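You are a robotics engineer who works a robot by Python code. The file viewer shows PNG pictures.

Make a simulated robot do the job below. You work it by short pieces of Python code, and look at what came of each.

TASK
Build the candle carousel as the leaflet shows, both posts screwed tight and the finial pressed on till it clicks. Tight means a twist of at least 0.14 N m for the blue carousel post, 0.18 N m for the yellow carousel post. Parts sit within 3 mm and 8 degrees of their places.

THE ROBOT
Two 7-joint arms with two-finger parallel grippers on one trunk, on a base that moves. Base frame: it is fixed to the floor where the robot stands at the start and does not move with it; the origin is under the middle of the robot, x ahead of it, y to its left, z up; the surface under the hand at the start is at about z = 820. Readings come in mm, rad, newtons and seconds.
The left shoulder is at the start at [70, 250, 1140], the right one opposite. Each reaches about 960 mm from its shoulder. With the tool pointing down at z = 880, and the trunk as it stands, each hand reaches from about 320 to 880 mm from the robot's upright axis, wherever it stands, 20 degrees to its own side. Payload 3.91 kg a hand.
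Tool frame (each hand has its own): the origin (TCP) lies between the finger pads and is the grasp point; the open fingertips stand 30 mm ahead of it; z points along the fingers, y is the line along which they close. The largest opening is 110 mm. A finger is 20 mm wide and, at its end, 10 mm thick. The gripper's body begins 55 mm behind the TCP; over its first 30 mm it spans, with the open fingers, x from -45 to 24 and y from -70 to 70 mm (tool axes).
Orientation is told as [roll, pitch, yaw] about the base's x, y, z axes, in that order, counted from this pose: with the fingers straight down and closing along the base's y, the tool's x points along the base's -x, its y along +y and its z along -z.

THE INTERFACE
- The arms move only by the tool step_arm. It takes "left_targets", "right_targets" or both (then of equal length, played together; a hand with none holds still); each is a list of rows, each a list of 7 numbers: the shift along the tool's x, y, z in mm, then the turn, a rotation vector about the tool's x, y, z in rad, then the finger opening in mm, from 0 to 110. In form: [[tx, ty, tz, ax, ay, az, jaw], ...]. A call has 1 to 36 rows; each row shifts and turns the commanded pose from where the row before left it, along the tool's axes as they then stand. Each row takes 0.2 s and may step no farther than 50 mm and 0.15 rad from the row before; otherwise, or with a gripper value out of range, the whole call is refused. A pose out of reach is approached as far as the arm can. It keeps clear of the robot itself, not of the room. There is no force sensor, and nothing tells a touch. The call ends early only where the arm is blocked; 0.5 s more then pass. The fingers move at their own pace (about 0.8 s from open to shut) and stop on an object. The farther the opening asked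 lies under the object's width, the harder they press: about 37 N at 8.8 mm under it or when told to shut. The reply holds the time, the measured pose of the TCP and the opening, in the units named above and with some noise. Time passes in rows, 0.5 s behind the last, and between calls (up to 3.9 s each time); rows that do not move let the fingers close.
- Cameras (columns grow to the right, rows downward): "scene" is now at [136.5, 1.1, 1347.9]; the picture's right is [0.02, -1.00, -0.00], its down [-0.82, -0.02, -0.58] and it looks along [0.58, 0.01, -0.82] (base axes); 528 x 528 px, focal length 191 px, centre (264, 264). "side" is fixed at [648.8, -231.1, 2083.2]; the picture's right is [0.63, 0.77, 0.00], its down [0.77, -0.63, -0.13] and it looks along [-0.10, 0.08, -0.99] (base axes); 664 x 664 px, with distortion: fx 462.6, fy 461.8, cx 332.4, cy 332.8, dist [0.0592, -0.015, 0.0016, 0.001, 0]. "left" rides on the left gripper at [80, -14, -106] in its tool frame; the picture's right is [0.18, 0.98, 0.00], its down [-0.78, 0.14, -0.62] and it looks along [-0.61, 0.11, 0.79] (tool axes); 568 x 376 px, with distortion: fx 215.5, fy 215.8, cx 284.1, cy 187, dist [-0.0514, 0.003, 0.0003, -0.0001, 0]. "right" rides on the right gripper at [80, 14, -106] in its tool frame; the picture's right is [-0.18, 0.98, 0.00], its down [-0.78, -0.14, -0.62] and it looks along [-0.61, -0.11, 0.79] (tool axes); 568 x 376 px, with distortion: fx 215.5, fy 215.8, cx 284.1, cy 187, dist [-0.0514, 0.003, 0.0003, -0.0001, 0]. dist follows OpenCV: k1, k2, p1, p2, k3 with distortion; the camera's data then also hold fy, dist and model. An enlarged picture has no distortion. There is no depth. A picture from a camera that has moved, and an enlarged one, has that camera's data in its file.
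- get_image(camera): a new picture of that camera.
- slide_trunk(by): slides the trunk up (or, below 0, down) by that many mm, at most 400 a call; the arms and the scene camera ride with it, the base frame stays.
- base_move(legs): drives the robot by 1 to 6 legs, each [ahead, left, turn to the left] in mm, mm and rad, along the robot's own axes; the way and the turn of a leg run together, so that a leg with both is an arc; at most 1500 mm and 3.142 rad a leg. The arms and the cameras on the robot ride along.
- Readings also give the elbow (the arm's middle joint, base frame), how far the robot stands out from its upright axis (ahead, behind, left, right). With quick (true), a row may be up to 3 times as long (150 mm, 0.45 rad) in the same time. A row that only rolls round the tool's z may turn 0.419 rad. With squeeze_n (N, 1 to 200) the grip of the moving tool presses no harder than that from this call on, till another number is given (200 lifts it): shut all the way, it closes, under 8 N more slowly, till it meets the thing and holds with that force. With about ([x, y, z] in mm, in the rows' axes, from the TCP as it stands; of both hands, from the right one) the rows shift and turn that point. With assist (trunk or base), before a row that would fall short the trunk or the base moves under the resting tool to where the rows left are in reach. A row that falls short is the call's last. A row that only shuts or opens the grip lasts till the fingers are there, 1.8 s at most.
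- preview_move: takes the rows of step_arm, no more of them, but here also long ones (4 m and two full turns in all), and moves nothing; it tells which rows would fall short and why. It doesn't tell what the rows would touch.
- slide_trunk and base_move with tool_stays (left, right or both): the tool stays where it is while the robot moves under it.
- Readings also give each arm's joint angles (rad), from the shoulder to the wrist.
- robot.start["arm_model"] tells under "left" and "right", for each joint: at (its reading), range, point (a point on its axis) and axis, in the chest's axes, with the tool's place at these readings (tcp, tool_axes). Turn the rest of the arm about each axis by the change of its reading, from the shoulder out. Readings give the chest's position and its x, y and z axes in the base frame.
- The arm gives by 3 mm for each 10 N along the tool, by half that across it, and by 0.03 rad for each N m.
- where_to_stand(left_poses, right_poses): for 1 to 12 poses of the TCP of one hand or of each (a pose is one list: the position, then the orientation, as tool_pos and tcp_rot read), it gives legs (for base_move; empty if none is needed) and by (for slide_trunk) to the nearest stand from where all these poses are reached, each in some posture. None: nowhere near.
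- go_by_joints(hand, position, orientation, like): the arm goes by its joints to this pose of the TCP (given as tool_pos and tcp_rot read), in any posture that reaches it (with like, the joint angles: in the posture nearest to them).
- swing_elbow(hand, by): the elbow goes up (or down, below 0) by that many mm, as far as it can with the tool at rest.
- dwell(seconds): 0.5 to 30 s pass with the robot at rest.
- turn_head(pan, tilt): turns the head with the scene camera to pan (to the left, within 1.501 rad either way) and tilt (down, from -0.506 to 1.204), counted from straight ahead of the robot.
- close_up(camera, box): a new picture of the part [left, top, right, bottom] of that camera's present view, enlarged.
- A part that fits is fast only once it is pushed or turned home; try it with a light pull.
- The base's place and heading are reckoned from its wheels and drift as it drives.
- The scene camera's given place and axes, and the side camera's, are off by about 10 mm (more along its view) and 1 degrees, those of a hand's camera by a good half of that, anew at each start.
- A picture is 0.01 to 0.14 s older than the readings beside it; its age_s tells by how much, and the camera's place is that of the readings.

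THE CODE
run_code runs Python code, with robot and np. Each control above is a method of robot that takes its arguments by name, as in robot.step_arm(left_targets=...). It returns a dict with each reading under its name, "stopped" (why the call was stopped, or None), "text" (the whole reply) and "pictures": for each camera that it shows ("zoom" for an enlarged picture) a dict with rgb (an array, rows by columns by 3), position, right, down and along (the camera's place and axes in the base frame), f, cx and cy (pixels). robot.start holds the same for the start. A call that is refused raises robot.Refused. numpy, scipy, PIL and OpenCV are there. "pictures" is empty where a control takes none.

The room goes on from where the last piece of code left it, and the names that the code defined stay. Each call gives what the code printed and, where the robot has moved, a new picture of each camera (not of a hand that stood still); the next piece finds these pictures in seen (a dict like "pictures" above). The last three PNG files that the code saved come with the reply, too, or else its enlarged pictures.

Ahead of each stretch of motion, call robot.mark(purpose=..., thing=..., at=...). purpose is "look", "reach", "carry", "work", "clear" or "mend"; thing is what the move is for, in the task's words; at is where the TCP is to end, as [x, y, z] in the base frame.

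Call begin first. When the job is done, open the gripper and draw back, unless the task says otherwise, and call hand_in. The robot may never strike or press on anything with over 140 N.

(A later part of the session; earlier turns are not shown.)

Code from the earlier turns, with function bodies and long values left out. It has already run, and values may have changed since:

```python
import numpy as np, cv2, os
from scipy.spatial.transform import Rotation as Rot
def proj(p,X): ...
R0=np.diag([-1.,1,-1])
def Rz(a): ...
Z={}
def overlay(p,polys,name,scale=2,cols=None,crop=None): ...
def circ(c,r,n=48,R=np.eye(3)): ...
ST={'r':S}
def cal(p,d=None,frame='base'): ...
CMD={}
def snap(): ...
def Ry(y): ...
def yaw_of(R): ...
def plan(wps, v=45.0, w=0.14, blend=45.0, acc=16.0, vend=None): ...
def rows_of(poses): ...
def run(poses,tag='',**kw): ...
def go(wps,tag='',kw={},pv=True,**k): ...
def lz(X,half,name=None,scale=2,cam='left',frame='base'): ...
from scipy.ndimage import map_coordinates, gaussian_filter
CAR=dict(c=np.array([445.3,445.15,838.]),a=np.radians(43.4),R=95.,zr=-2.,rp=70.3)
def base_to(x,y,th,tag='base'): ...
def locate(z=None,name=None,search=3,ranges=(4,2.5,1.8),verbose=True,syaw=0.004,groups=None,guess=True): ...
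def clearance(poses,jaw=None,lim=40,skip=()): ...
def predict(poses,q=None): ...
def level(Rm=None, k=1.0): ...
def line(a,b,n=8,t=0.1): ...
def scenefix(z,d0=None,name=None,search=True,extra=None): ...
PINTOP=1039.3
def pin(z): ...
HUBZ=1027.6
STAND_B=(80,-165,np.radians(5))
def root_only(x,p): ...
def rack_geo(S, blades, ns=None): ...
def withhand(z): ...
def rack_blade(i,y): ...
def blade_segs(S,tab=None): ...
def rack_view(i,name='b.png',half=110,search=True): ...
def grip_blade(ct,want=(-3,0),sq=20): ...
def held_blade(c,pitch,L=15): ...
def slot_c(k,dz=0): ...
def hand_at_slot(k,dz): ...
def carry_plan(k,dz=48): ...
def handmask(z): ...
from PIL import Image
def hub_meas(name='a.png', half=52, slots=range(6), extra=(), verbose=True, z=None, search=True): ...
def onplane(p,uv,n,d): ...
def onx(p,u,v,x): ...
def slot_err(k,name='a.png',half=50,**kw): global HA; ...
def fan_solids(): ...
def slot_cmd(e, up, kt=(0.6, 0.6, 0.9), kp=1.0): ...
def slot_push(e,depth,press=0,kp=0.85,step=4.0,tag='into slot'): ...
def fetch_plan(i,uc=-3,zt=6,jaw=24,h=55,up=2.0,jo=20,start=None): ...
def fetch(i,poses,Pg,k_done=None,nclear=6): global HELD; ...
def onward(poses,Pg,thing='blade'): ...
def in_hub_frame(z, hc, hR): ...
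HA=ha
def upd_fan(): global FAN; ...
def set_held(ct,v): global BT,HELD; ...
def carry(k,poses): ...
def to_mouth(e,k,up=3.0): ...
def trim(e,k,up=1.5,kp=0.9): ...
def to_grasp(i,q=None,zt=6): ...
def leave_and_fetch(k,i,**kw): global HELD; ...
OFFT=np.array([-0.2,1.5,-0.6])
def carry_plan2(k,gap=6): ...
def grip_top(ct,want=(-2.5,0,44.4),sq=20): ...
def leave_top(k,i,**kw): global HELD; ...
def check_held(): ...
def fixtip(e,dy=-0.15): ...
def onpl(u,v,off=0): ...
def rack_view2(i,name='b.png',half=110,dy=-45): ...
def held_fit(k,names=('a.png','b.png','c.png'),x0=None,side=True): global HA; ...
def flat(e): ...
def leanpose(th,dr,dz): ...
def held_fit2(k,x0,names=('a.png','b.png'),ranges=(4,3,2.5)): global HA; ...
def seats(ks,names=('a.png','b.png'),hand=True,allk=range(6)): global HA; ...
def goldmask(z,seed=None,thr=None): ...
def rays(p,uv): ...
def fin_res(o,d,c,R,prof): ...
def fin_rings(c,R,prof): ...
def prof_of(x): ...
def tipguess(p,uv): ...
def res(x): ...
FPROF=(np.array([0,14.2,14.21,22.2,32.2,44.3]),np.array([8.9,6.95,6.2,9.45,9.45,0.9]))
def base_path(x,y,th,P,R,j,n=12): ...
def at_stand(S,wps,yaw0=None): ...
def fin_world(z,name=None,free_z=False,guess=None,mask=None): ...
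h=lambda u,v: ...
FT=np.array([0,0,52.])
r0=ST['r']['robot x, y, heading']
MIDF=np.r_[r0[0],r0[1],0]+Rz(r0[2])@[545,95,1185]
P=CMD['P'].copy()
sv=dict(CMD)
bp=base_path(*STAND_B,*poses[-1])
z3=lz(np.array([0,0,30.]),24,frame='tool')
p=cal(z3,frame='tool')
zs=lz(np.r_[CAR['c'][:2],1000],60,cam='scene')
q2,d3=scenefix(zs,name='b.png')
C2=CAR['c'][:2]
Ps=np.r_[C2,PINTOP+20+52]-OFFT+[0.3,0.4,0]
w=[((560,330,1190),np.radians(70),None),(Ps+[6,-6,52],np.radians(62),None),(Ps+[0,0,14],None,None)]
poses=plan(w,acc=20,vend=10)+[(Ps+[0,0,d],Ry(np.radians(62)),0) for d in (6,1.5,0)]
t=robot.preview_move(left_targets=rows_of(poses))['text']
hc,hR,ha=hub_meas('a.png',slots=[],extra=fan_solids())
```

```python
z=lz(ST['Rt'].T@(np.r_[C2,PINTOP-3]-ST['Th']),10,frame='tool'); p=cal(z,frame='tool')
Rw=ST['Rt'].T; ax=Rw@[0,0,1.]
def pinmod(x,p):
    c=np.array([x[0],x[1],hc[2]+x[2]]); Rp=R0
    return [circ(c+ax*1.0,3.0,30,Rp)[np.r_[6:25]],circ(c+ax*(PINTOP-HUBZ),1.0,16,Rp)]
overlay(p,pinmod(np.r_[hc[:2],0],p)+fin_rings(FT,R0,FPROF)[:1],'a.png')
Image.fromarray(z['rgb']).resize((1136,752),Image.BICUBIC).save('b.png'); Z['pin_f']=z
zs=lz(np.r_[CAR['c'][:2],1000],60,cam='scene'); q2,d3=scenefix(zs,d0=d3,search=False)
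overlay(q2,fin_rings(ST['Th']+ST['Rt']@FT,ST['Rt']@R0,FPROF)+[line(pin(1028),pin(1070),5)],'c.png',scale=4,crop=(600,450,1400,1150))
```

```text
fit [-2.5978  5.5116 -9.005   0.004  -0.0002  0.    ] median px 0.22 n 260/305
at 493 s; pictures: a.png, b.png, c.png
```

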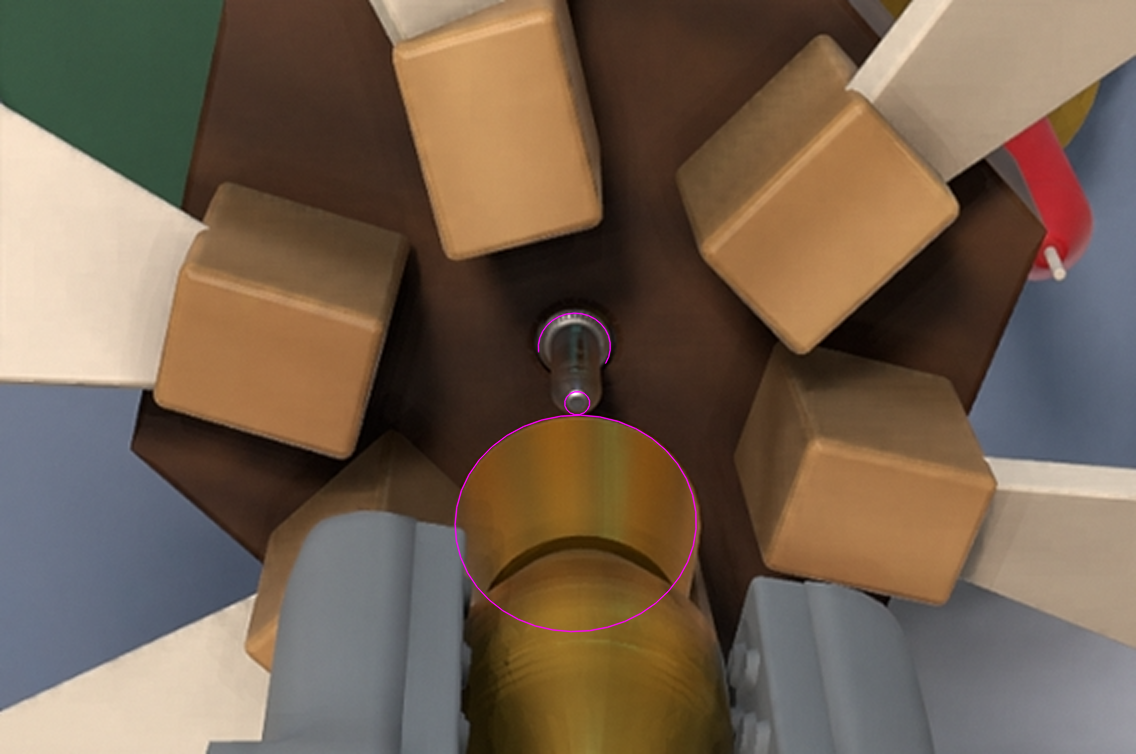

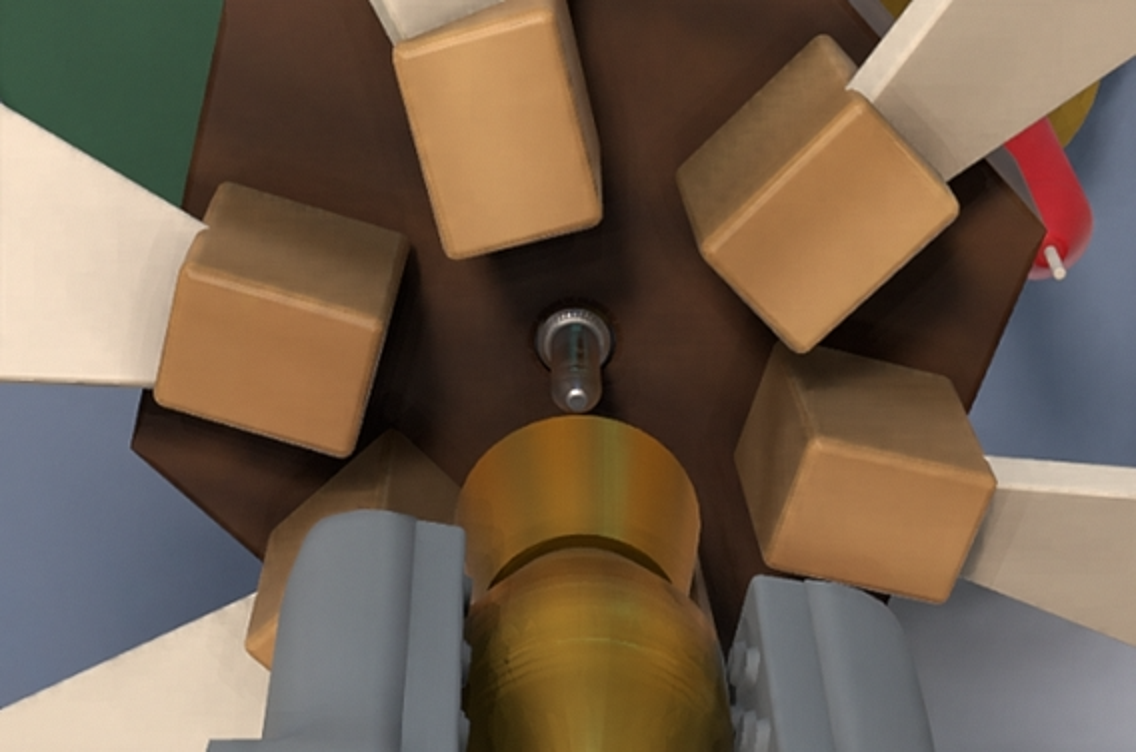

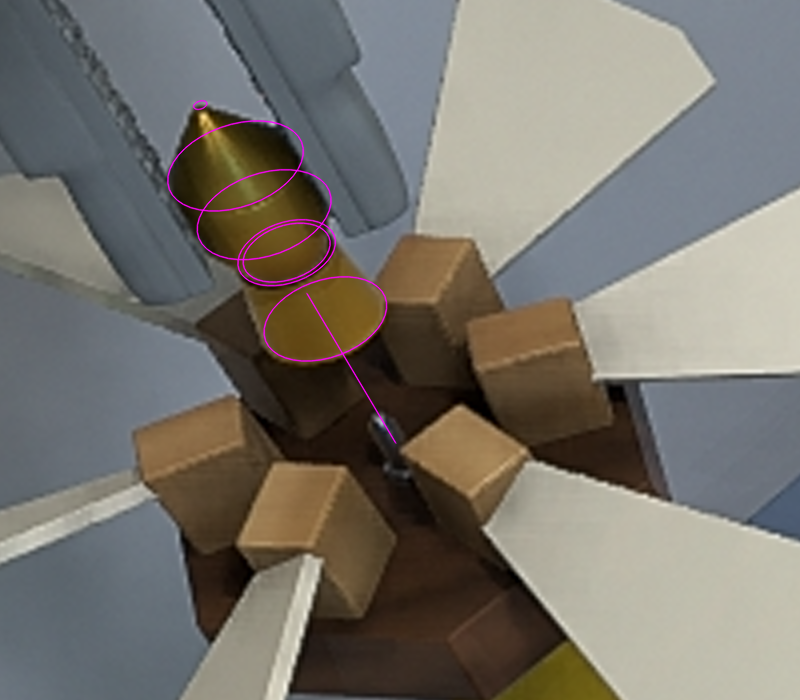

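```python
def pin_err(name='a.png'):
    global HA
    locate(); hc,hR,ha=hub_meas(name,slots=[],extra=fan_solids()); HA=ha
    ax=ST['Rt'].T@[0,0,1.]; a=ST['Rt'].T@(pin(PINTOP)-ST['Th']); b=hc+[0.3,0,0]+ax*(PINTOP-HUBZ)
    o=ST['Rt']@(FT-(a+b)/2); print('  foot from pin tip (base axes): locate',ST['Rt']@(FT-a),'hub',ST['Rt']@(FT-b),'| lean mrad',np.round(1000*Rot.from_matrix(ST['Rt']@Ry(yaw_of(ST['Rt'])).T).as_rotvec(),1))
    return o
o=pin_err(None)
level(k=0.55); Rw=Ry(np.radians(62))
P=CMD['P']+(ST['Rt']@FT-Rw@FT)*0.55-np.r_[o[:2],o[2]-2.0]
go([(P+[0,0,9],Rw,None),(P,None,None)],'over pin',v=14,acc=8,vend=2,blend=5)
o=pin_err()
def scene_crop(name='c.png'):
    global d3
    zs=lz(np.r_[CAR['c'][:2],1000],60,cam='scene'); q2,d3=scenefix(zs,d0=d3,search=False); u,v=(proj(q2,pin(1045))[0]*4).astype(int)
    Image.fromarray(cv2.resize(zs['rgb'],None,fx=4,fy=4,interpolation=cv2.INTER_CUBIC)[v-350:v+350,u-400:u+400]).save(name); return q2
q2=scene_crop()
```

```text
true hand [ 439.76  446.64 1111.41]  minus cmd [ 0.39  1.55 -0.49] rot-cmd [-0.0007  0.0038 -0.0026] | fit z 839.42 tilt 0.0009 -0.0003
fit [ 0.4442  0.3826 83.6818 -0.6222  0.0031 -0.004 ] median px 0.11 n 40/104
  hub in tool [ 0.44  0.38 83.68] vs locate [-0.17  0.07 -0.13] HA 26.20
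  foot from pin tip (base axes): locate [ 0.69  0.42 20.11] hub [ 0.81  0.5  19.98] | lean mrad [-0.7  3.8  0. ]
[over pin] t=494.3 pos [ 440.   445.5 1096.2] rot [-0.003 -0.004  1.081] jaw 17.5 elbow [  74.   485.6 1349.6] q [ 1.77  1.68 -1.96  1.92 -1.66  1.4  -1.89] chest z 1362.9 stopped: None
   hand [ 439.25  443.61 1094.76] rpy [-0.002  -0.0036  1.0809] err [ 0.74 -0.99  0.9 ] rot err [ 0.0022 -0.0035 -0.0012]
  true hand [ 438.67  446.86 1094.43]  minus cmd [0.16 2.25 0.57] rot-cmd [ 0.0011 -0.0033 -0.0026] | fit z 838.33 tilt 0.0011 -0.0002
fit [ 0.2538 -0.0463 67.0088 -0.6224 -0.0023  0.0007] median px 0.02 n 41/104
  hub in tool [ 0.25 -0.05 67.01] vs locate [-0.41  0.29  0.18] HA 26.19
  foot from pin tip (base axes): locate [-0.03  0.73  3.13] hub [0.17 0.49 3.31] | lean mrad [ 1.1 -3.3  0. ]
fit [-2.5354  5.5336 -8.9672  0.004  -0.0003 -0.0002] median px 0.19 n 261/305
at 494 s; pictures: scene, left, side, a.png, c.png
```

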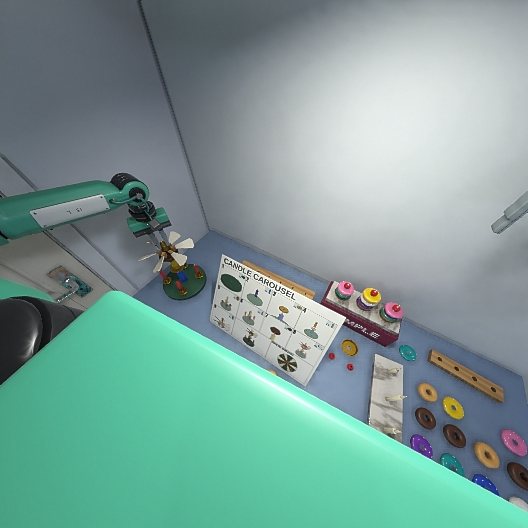

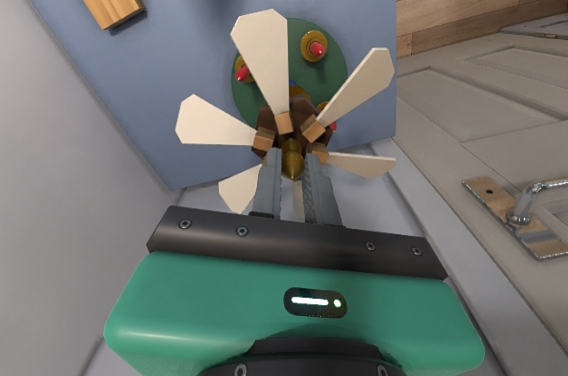

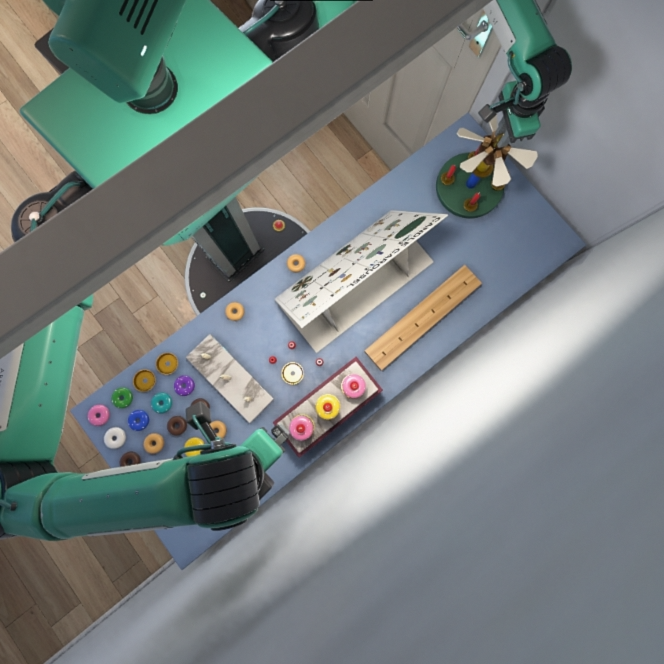

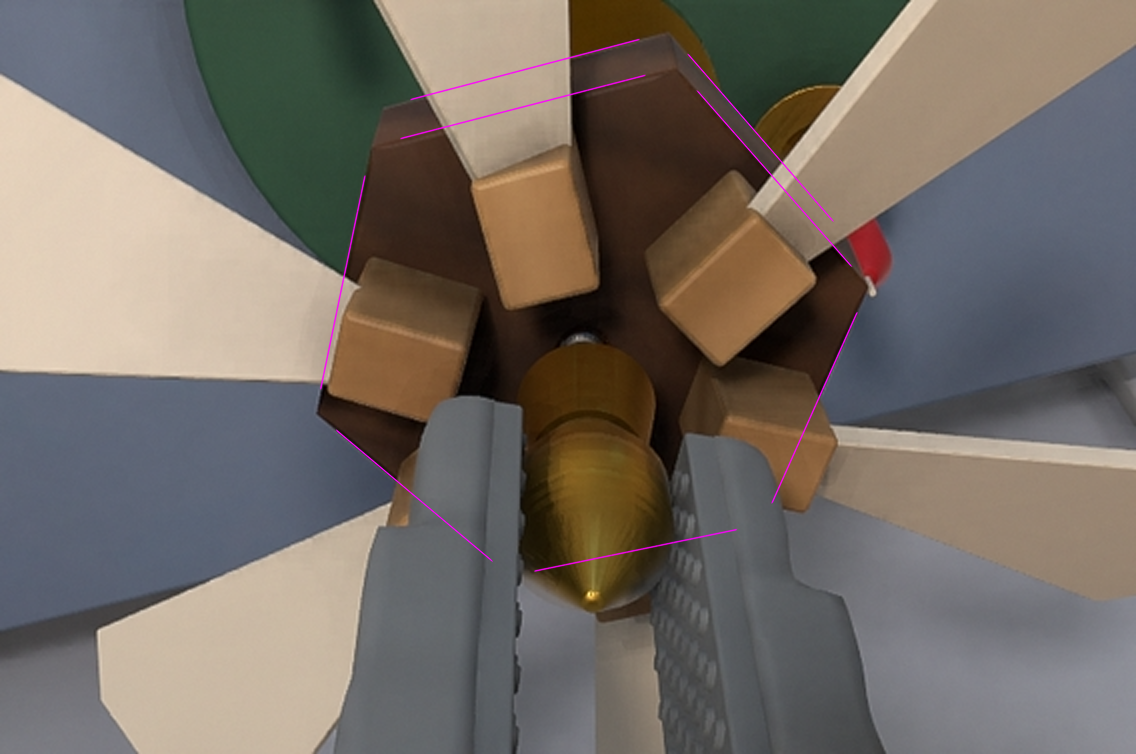

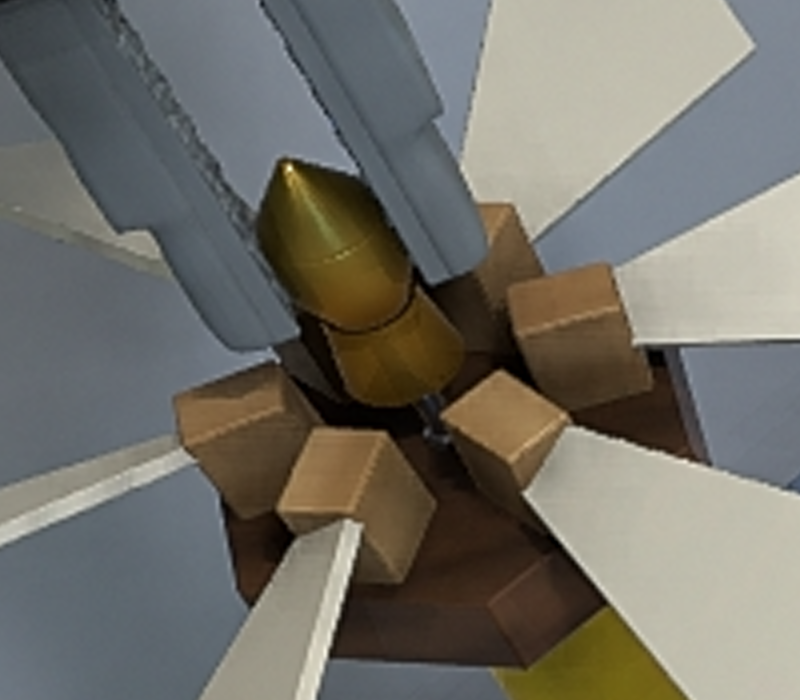

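```python
robot.mark(purpose='work',thing='finial',at=[float(C2[0]),float(C2[1]),1080.5])
P=CMD['P']-np.r_[0.7*o[:2],0]
run([(P+[0,0,-d],CMD['R'],0) for d in (1.8,3.6,5.4,7.2)],'onto pin')
o=pin_err(); q2=scene_crop()
```

```text
[onto pin] t=495.3 pos [ 439.8  444.1 1087.4] rot [-0.003 -0.004  1.081] jaw 17.5 elbow [  74.3  484.9 1353.7] q [ 1.75  1.68 -1.96  1.92 -1.67  1.37 -1.89] chest z 1362.9 stopped: None
   hand [ 438.94  443.92 1087.89] rpy [-0.0029 -0.0028  1.0817] err [ 0.47 -0.26  1.23] rot err [ 0.0011 -0.0039 -0.0004]
  true hand [ 438.33  447.07 1086.72]  minus cmd [-0.13  2.89  0.07] rot-cmd [-0.0004 -0.0032 -0.0031] | fit z 839.16 tilt 0.0015 -0.0007
fit [ 0.027  -0.3323 59.1488 -0.6228 -0.0022 -0.0005] median px 0.04 n 41/104
  hub in tool [ 0.03 -0.33 59.15] vs locate [-0.57  0.39  0.02] HA 26.14
  foot from pin tip (base axes): locate [-0.37  0.87 -4.58] hub [-0.16  0.45 -4.55] | lean mrad [-0.4 -3.2  0. ]
fit [-2.6187  5.5223 -8.9097  0.0045 -0.0009 -0.0001] median px 0.20 n 265/305
at 495 s; pictures: scene, left, side, a.png, c.png
```

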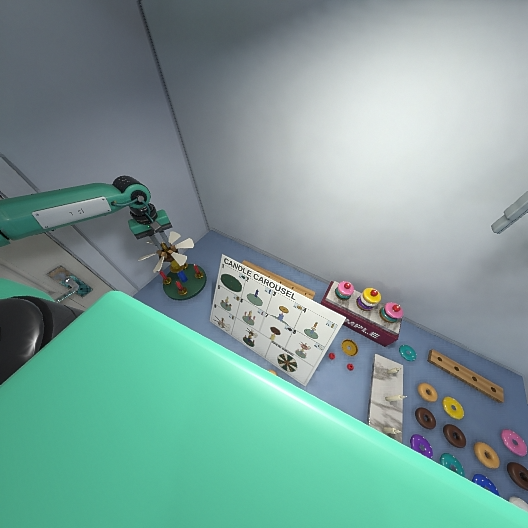

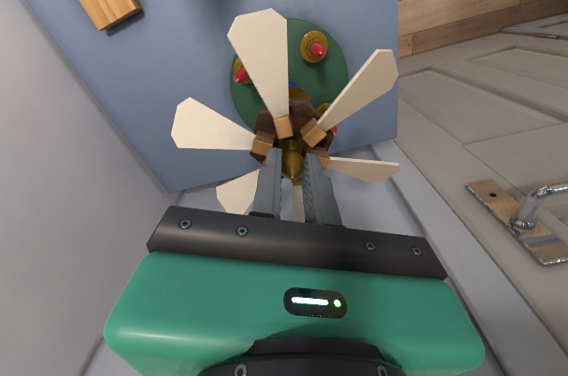

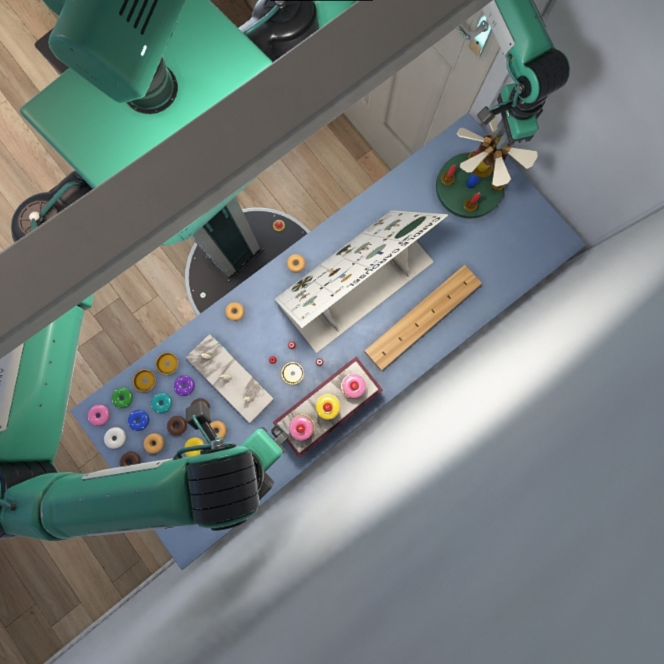

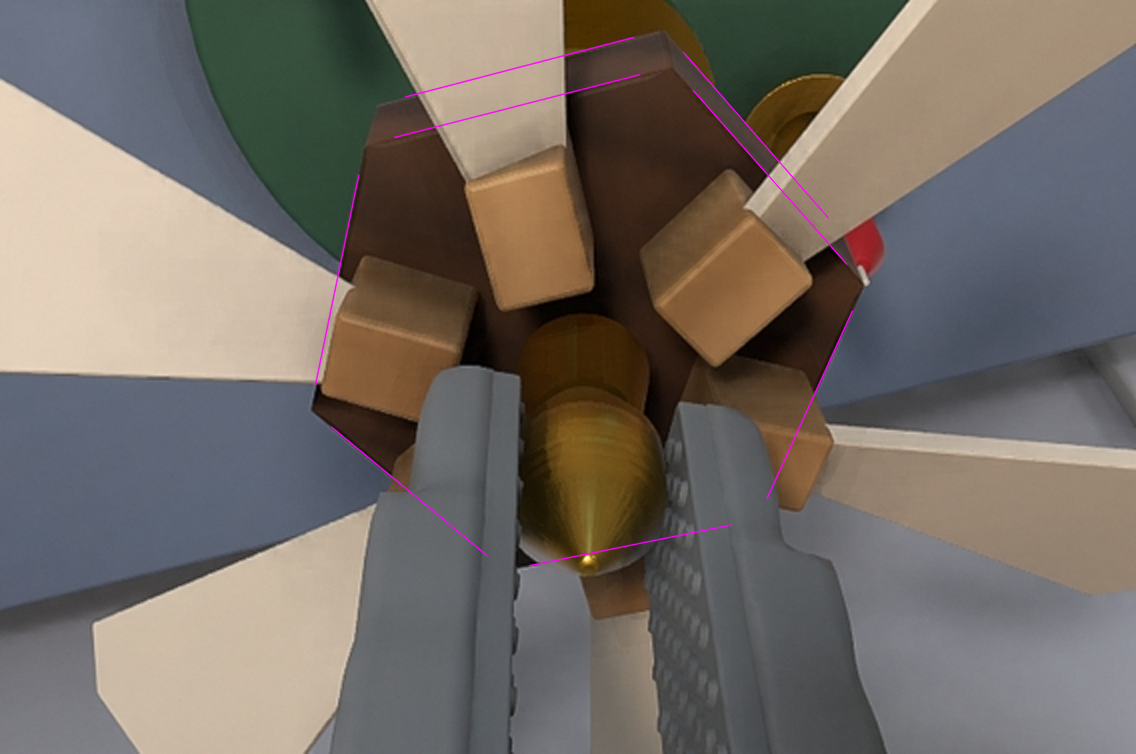

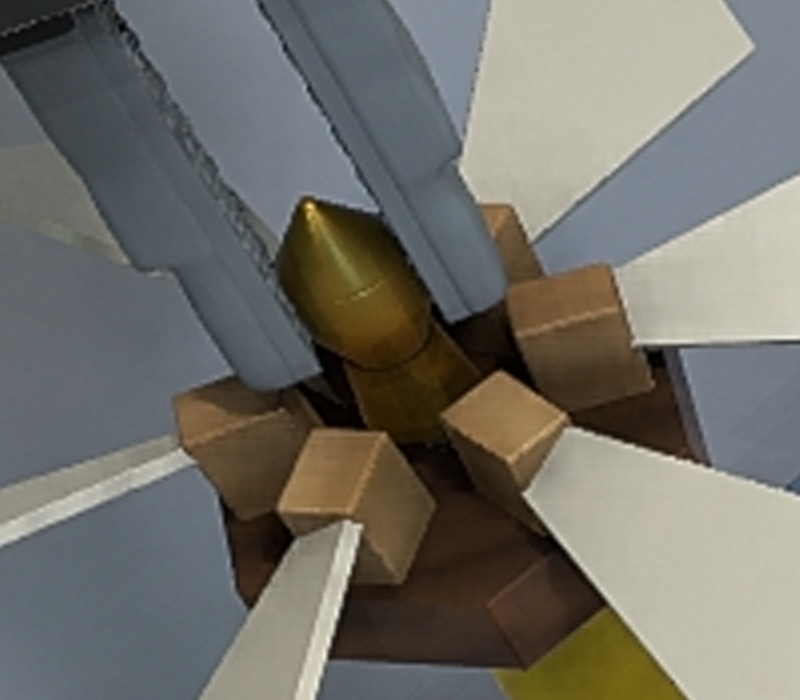

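```python
LOG=[]
def fin_state(name='a.png'):
    global HA
    locate(verbose=False); hc,hR,ha=hub_meas(None,slots=[],extra=fan_solids(),verbose=False); HA=ha
    z3=lz(np.array([0,0,30.]),24,frame='tool'); p=cal(z3,frame='tool')
    tip=ST['Rt'].T@(pin(HUBZ)-ST['Th'])
    if name: overlay(p,fin_rings(FT,R0,FPROF),name)
    # the tip's glint tells a slip along the fingers
    u,v=proj(p,FT+[0,0,-44.3])[0]; g=gaussian_filter(z3['rgb'].astype(float).sum(2),1.2); u0,v0=int(u)-12,int(v)-14; w=g[v0:v0+50,u0:u0+24]; j,i=np.unravel_index(w.argmax(),w.shape)
    zt=(hc[2]+tip[2])/2; dz=(HUBZ+zt)-CMD['P'][2]
    print('cmd z %.2f | hub in tool z %.2f / %.2f | foot above hub %.2f | true-cmd z %.2f (~%.0f N) | xy off %s | glint du %.1f dv %.1f | jaw %.1f'%(CMD['P'][2],hc[2],tip[2],zt-FT[2],dz,3.3*dz,np.round(ST['Th'][:2]-CMD['P'][:2],1),u0+i-u,v0+j-v,ST['r']['left_grip_width']))
    LOG.append((CMD['P'][2],zt)); return zt
fin_state(None)
P=CMD['P']+[0.1,-0.3,0]
run([(P+[0,0,-d],CMD['R'],0) for d in (2,4,6,7.6,9)],'press')
fin_state(); q2=scene_crop()
```

```text
cmd z 1086.66 | hub in tool z 59.13 / 59.08 | foot above hub 7.10 | true-cmd z 0.05 (~0 N) | xy off [-0.3  2.8] | glint du -1.5 dv -7.6 | jaw 17.5
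[press] t=496.6 pos [ 440.   443.9 1080. ] rot [-0.002 -0.007  1.084] jaw 17.5 elbow [  77.5  485.8 1350.4] q [ 1.74  1.67 -1.97  1.92 -1.68  1.35 -1.88] chest z 1363.0 stopped: None
   hand [ 439.08  444.21 1080.31] rpy [-0.0028 -0.0068  1.0823] err [0.51 0.33 2.65] rot err [ 0.0047 -0.0057  0.0002]
cmd z 1077.66 | hub in tool z 52.26 / 52.01 | foot above hub 0.14 | true-cmd z 2.08 (~7 N) | xy off [0.  2.5] | glint du -1.5 dv -7.6 | jaw 17.5
fit [-2.6142  5.3763 -8.6246  0.0033  0.     -0.0001] median px 0.19 n 262/305
at 497 s; pictures: scene, left, side, a.png, c.png
```

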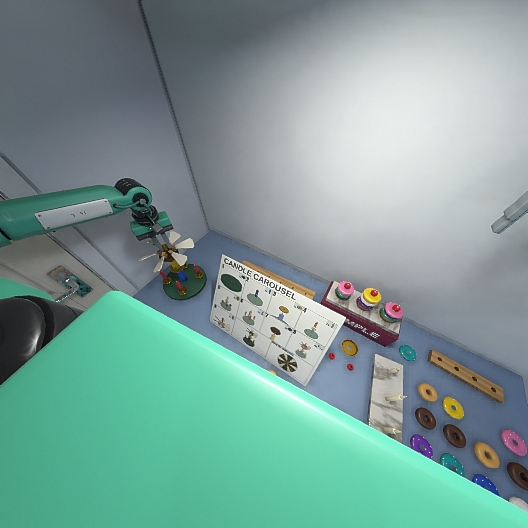

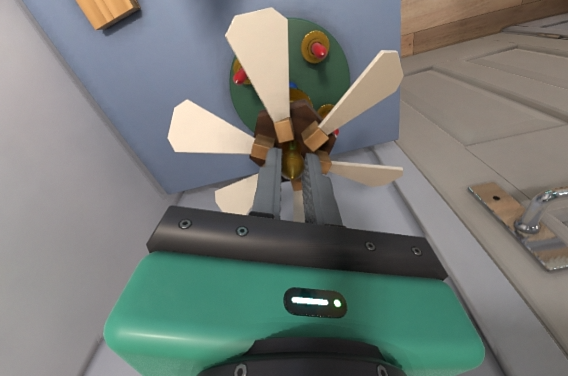

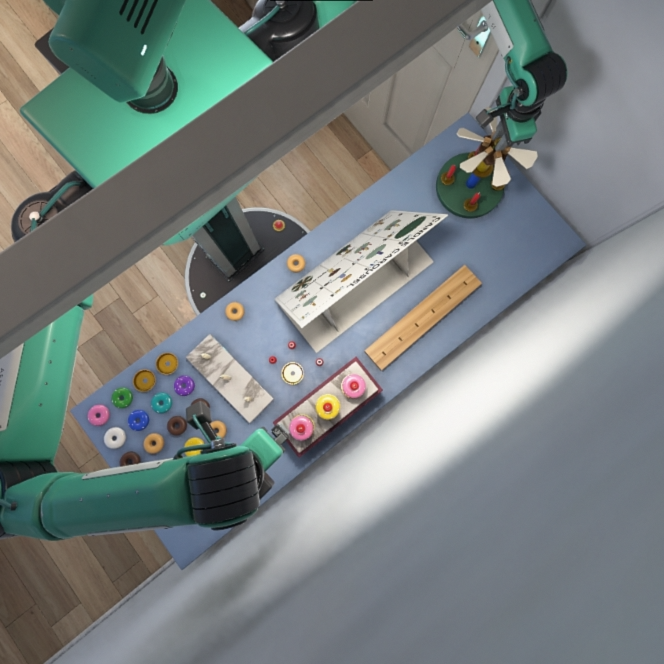

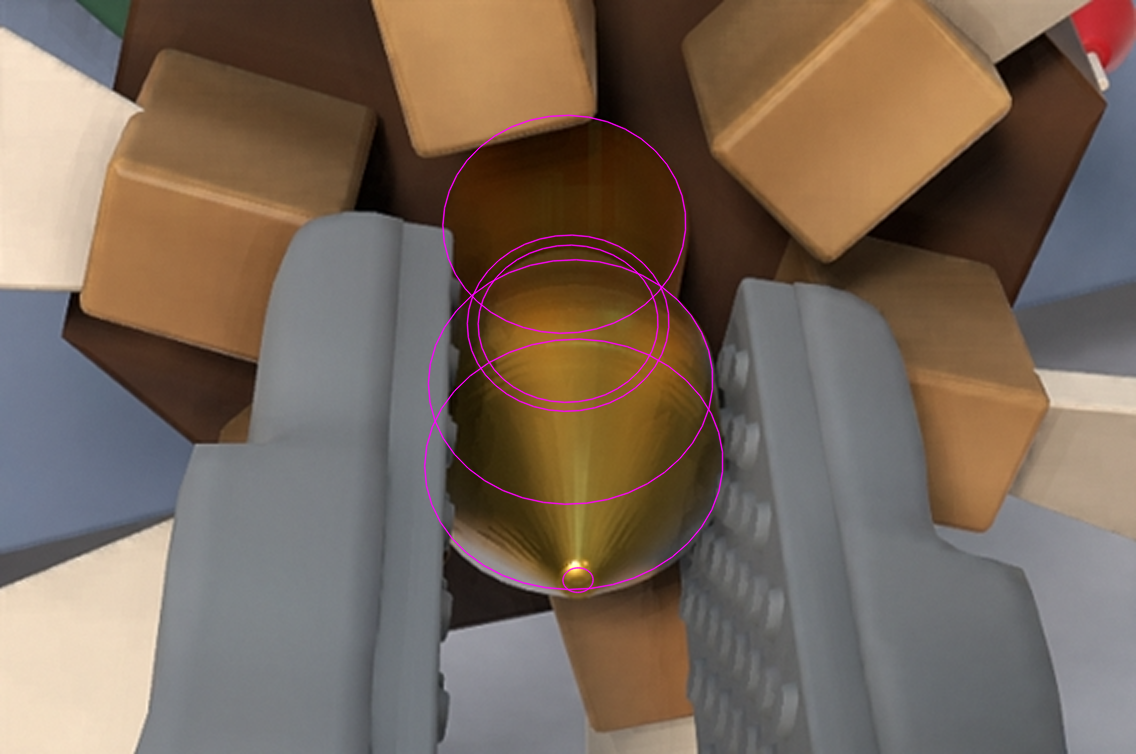

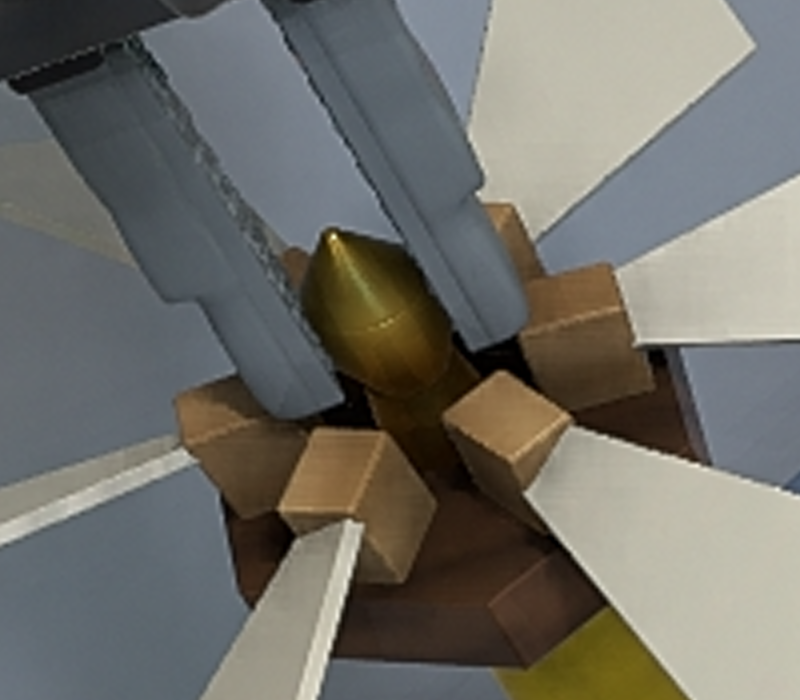

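```python
snap(); fin_state(); scene_crop()
Image.fromarray(ST['p']['rgb']).resize((1136,752),Image.BICUBIC).save('b.png')
print(LOG)
```

```text
cmd z 1077.66 | hub in tool z 52.26 / 52.02 | foot above hub 0.14 | true-cmd z 2.08 (~7 N) | xy off [0.1 2.6] | glint du -1.5 dv -6.6 | jaw 17.5
fit [-2.5903  5.4518 -8.7154  0.0035 -0.0001  0.    ] median px 0.21 n 261/305
[(np.float64(1086.6569188883882), np.float64(59.104612883328834)), ('press', {'stopped': None, 't': 496.6, 'left_tool_pos': [440.0, 443.9, 1080.0], 'left_tcp_rot': [-0.002, -0.007, 1.084], 'left_grip_width': 17.5, 'left_joint angles': [1.742, 1.672, -1.972, 1.918, -1.676, 1.353, -1.878], 'left_elbow': [77.5, 485.8, 1350.4], 'right_tool_pos': [643.8, -397.4, 1366.2], 'right_tcp_rot': [0.002, 0.003, 0.081], 'right_grip_width': 110.2, 'right_joint angles': [1.674, 0.876, -1.185, 1.805, -1.386, 2.004, -2.159], 'right_elbow': [460.4, -682.9, 1398.6], "left joints allow a turn about the tool's z of": [1.047, -4.887], 'trunk travel left (down, up)': [-800.0, 140.0], 'robot x, y, heading': [81.9, -164.5, 0.083], 'stands out': [600.0, 290.0, 716.0, 626.0], 'chest position': [83.5, -164.4, 1363.0], 'chest axes': [[0.9968, 0.0802, -0.0027], [-0.0802, 0.9968, -0.0011], [0.0026, 0.0013, 1.0]], 'head pan, tilt': [0.449, 0.899]}), (np.float64(1077.6569188883882), np.float64(52.13670139957911)), (np.float64(1077.6569188883882), np.float64(52.138973388695945))]
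at 497 s; pictures: a.png, c.png, b.png
```

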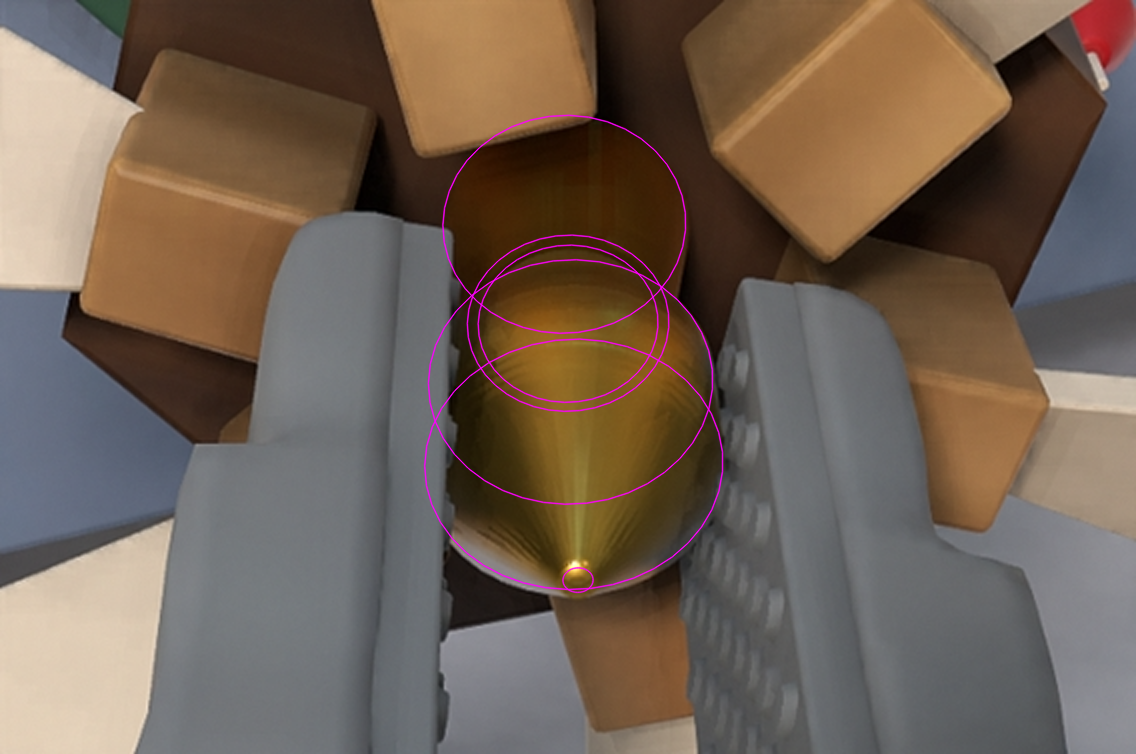

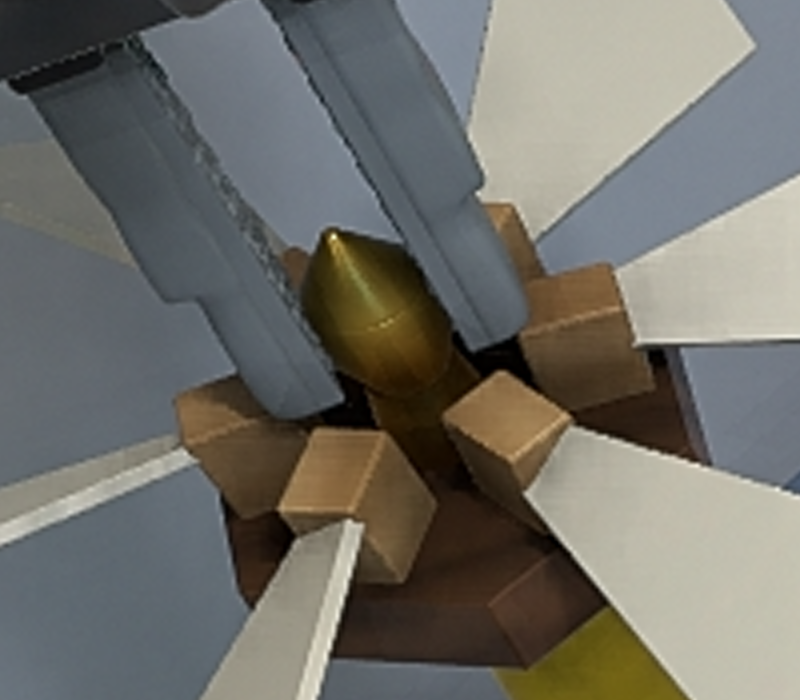

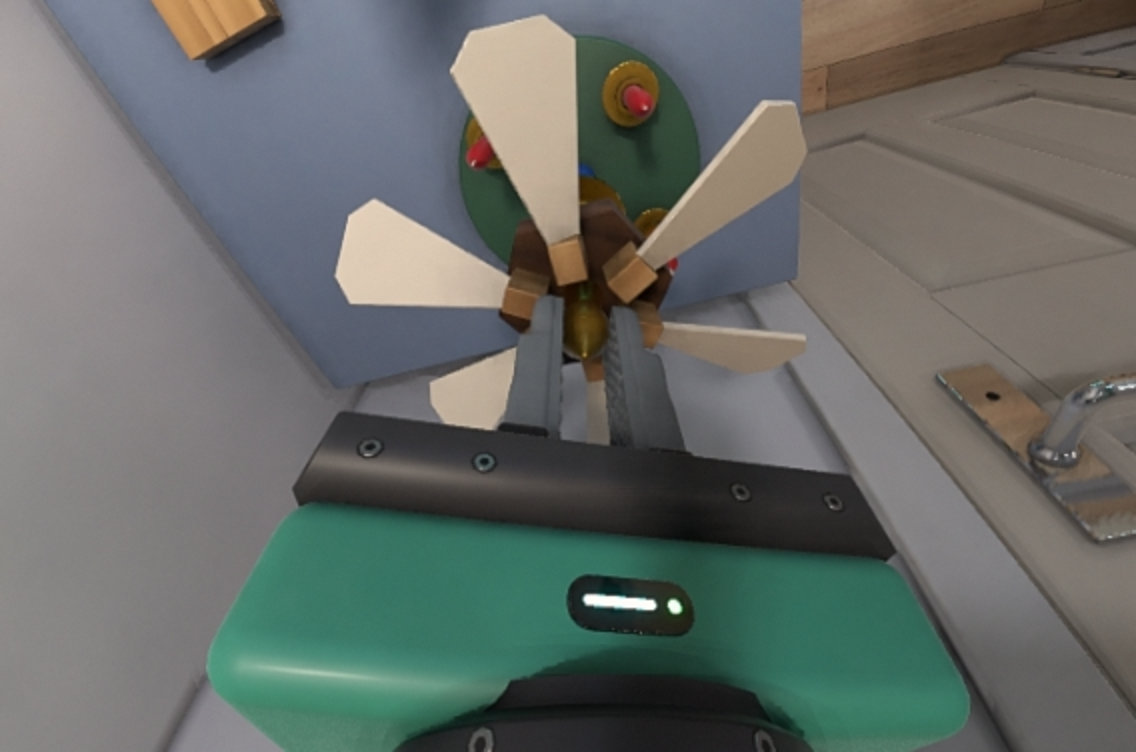

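```python
robot.mark(purpose='work',thing='finial',at=[float(x) for x in CMD['P']+[0,0,-5.5]])
P0=CMD['P'].copy()
run([(P0+[0,0,-d],CMD['R'],0) for d in (2,4,5.5)],'press')
fin_state(); scene_crop();
```

```text
[press] t=497.3 pos [ 440.   443.9 1080. ] rot [-0.002 -0.008  1.084] jaw 17.5 elbow [  77.2  487.5 1351.1] q [ 1.74  1.67 -1.97  1.91 -1.67  1.35 -1.88] chest z 1364.0 stopped: None
   hand [ 439.06  444.12 1080.34] rpy [-0.0036 -0.0085  1.0821] err [0.5  0.24 8.18] rot err [ 0.0058 -0.0072 -0.    ]
cmd z 1072.16 | hub in tool z 52.25 / 52.02 | foot above hub 0.14 | true-cmd z 7.58 (~25 N) | xy off [-0.1  2.4] | glint du -1.5 dv -6.6 | jaw 17.5
fit [-2.6912  5.4443 -8.6157  0.0031  0.0006  0.0002] median px 0.22 n 262/305
at 497 s; pictures: scene, side, a.png, c.png
```

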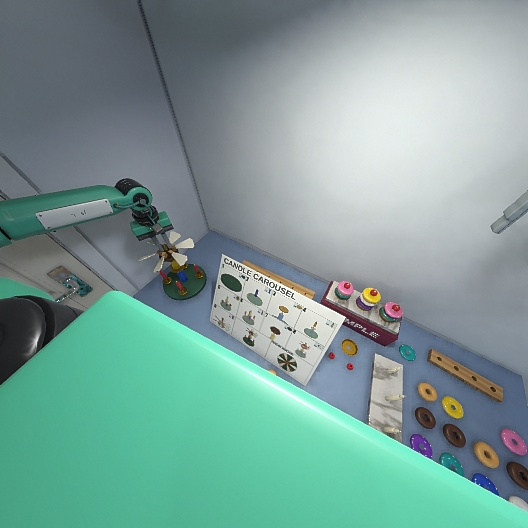

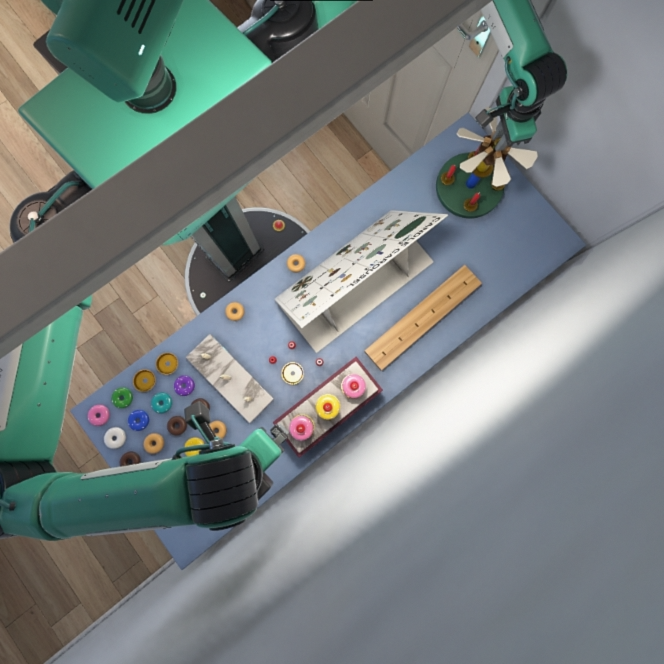

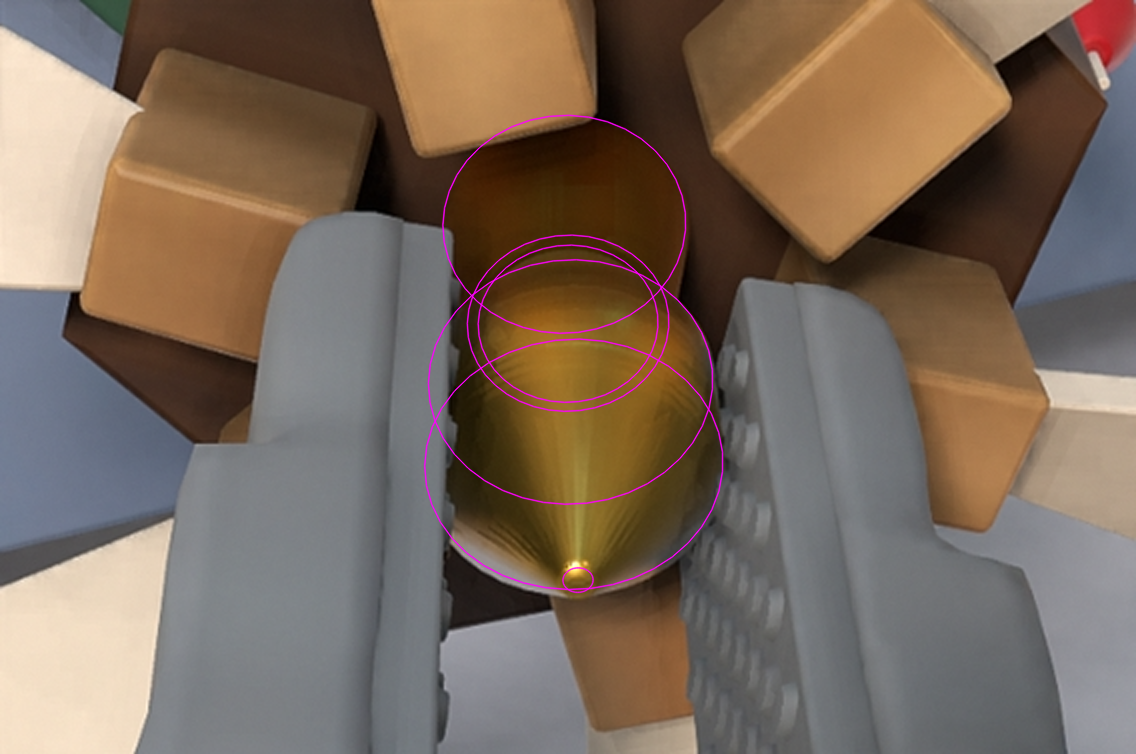

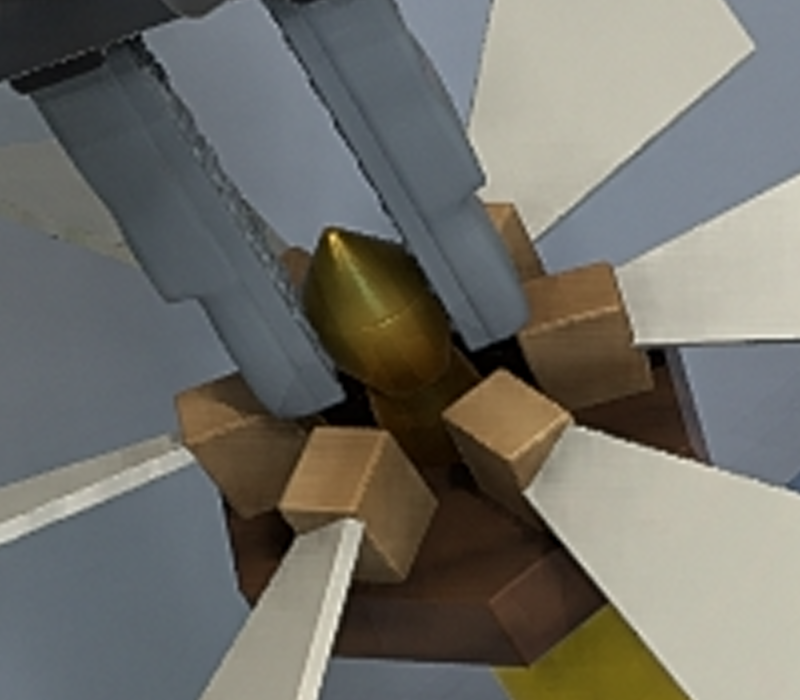

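```python
Pz=CMD['P'].copy()
robot.mark(purpose='work',thing='finial',at=[float(Pz[0]),float(Pz[1]),1081.9])
run([(np.r_[Pz[:2],z],CMD['R'],0) for z in (1076,1079.5,1081,1081.9)],'pull')
fin_state(); scene_crop();
```

```text
[pull] t=498.3 pos [ 440.   444.1 1080. ] rot [-0.003 -0.005  1.084] jaw 17.5 elbow [  73.   483.4 1351.2] q [ 1.74  1.67 -1.96  1.92 -1.67  1.35 -1.88] chest z 1363.2 stopped: None
   hand [ 439.28  444.42 1080.34] rpy [-0.0025 -0.0047  1.0818] err [ 0.72  0.53 -1.56] rot err [ 0.003  -0.0044 -0.0003]
cmd z 1081.90 | hub in tool z 52.24 / 52.11 | foot above hub 0.18 | true-cmd z -2.12 (~-7 N) | xy off [0.2 2.9] | glint du -1.5 dv -6.6 | jaw 17.5
fit [-2.6421  5.3904 -8.7969  0.0038  0.      0.0002] median px 0.23 n 264/305
at 498 s; pictures: scene, side, a.png, c.png
```

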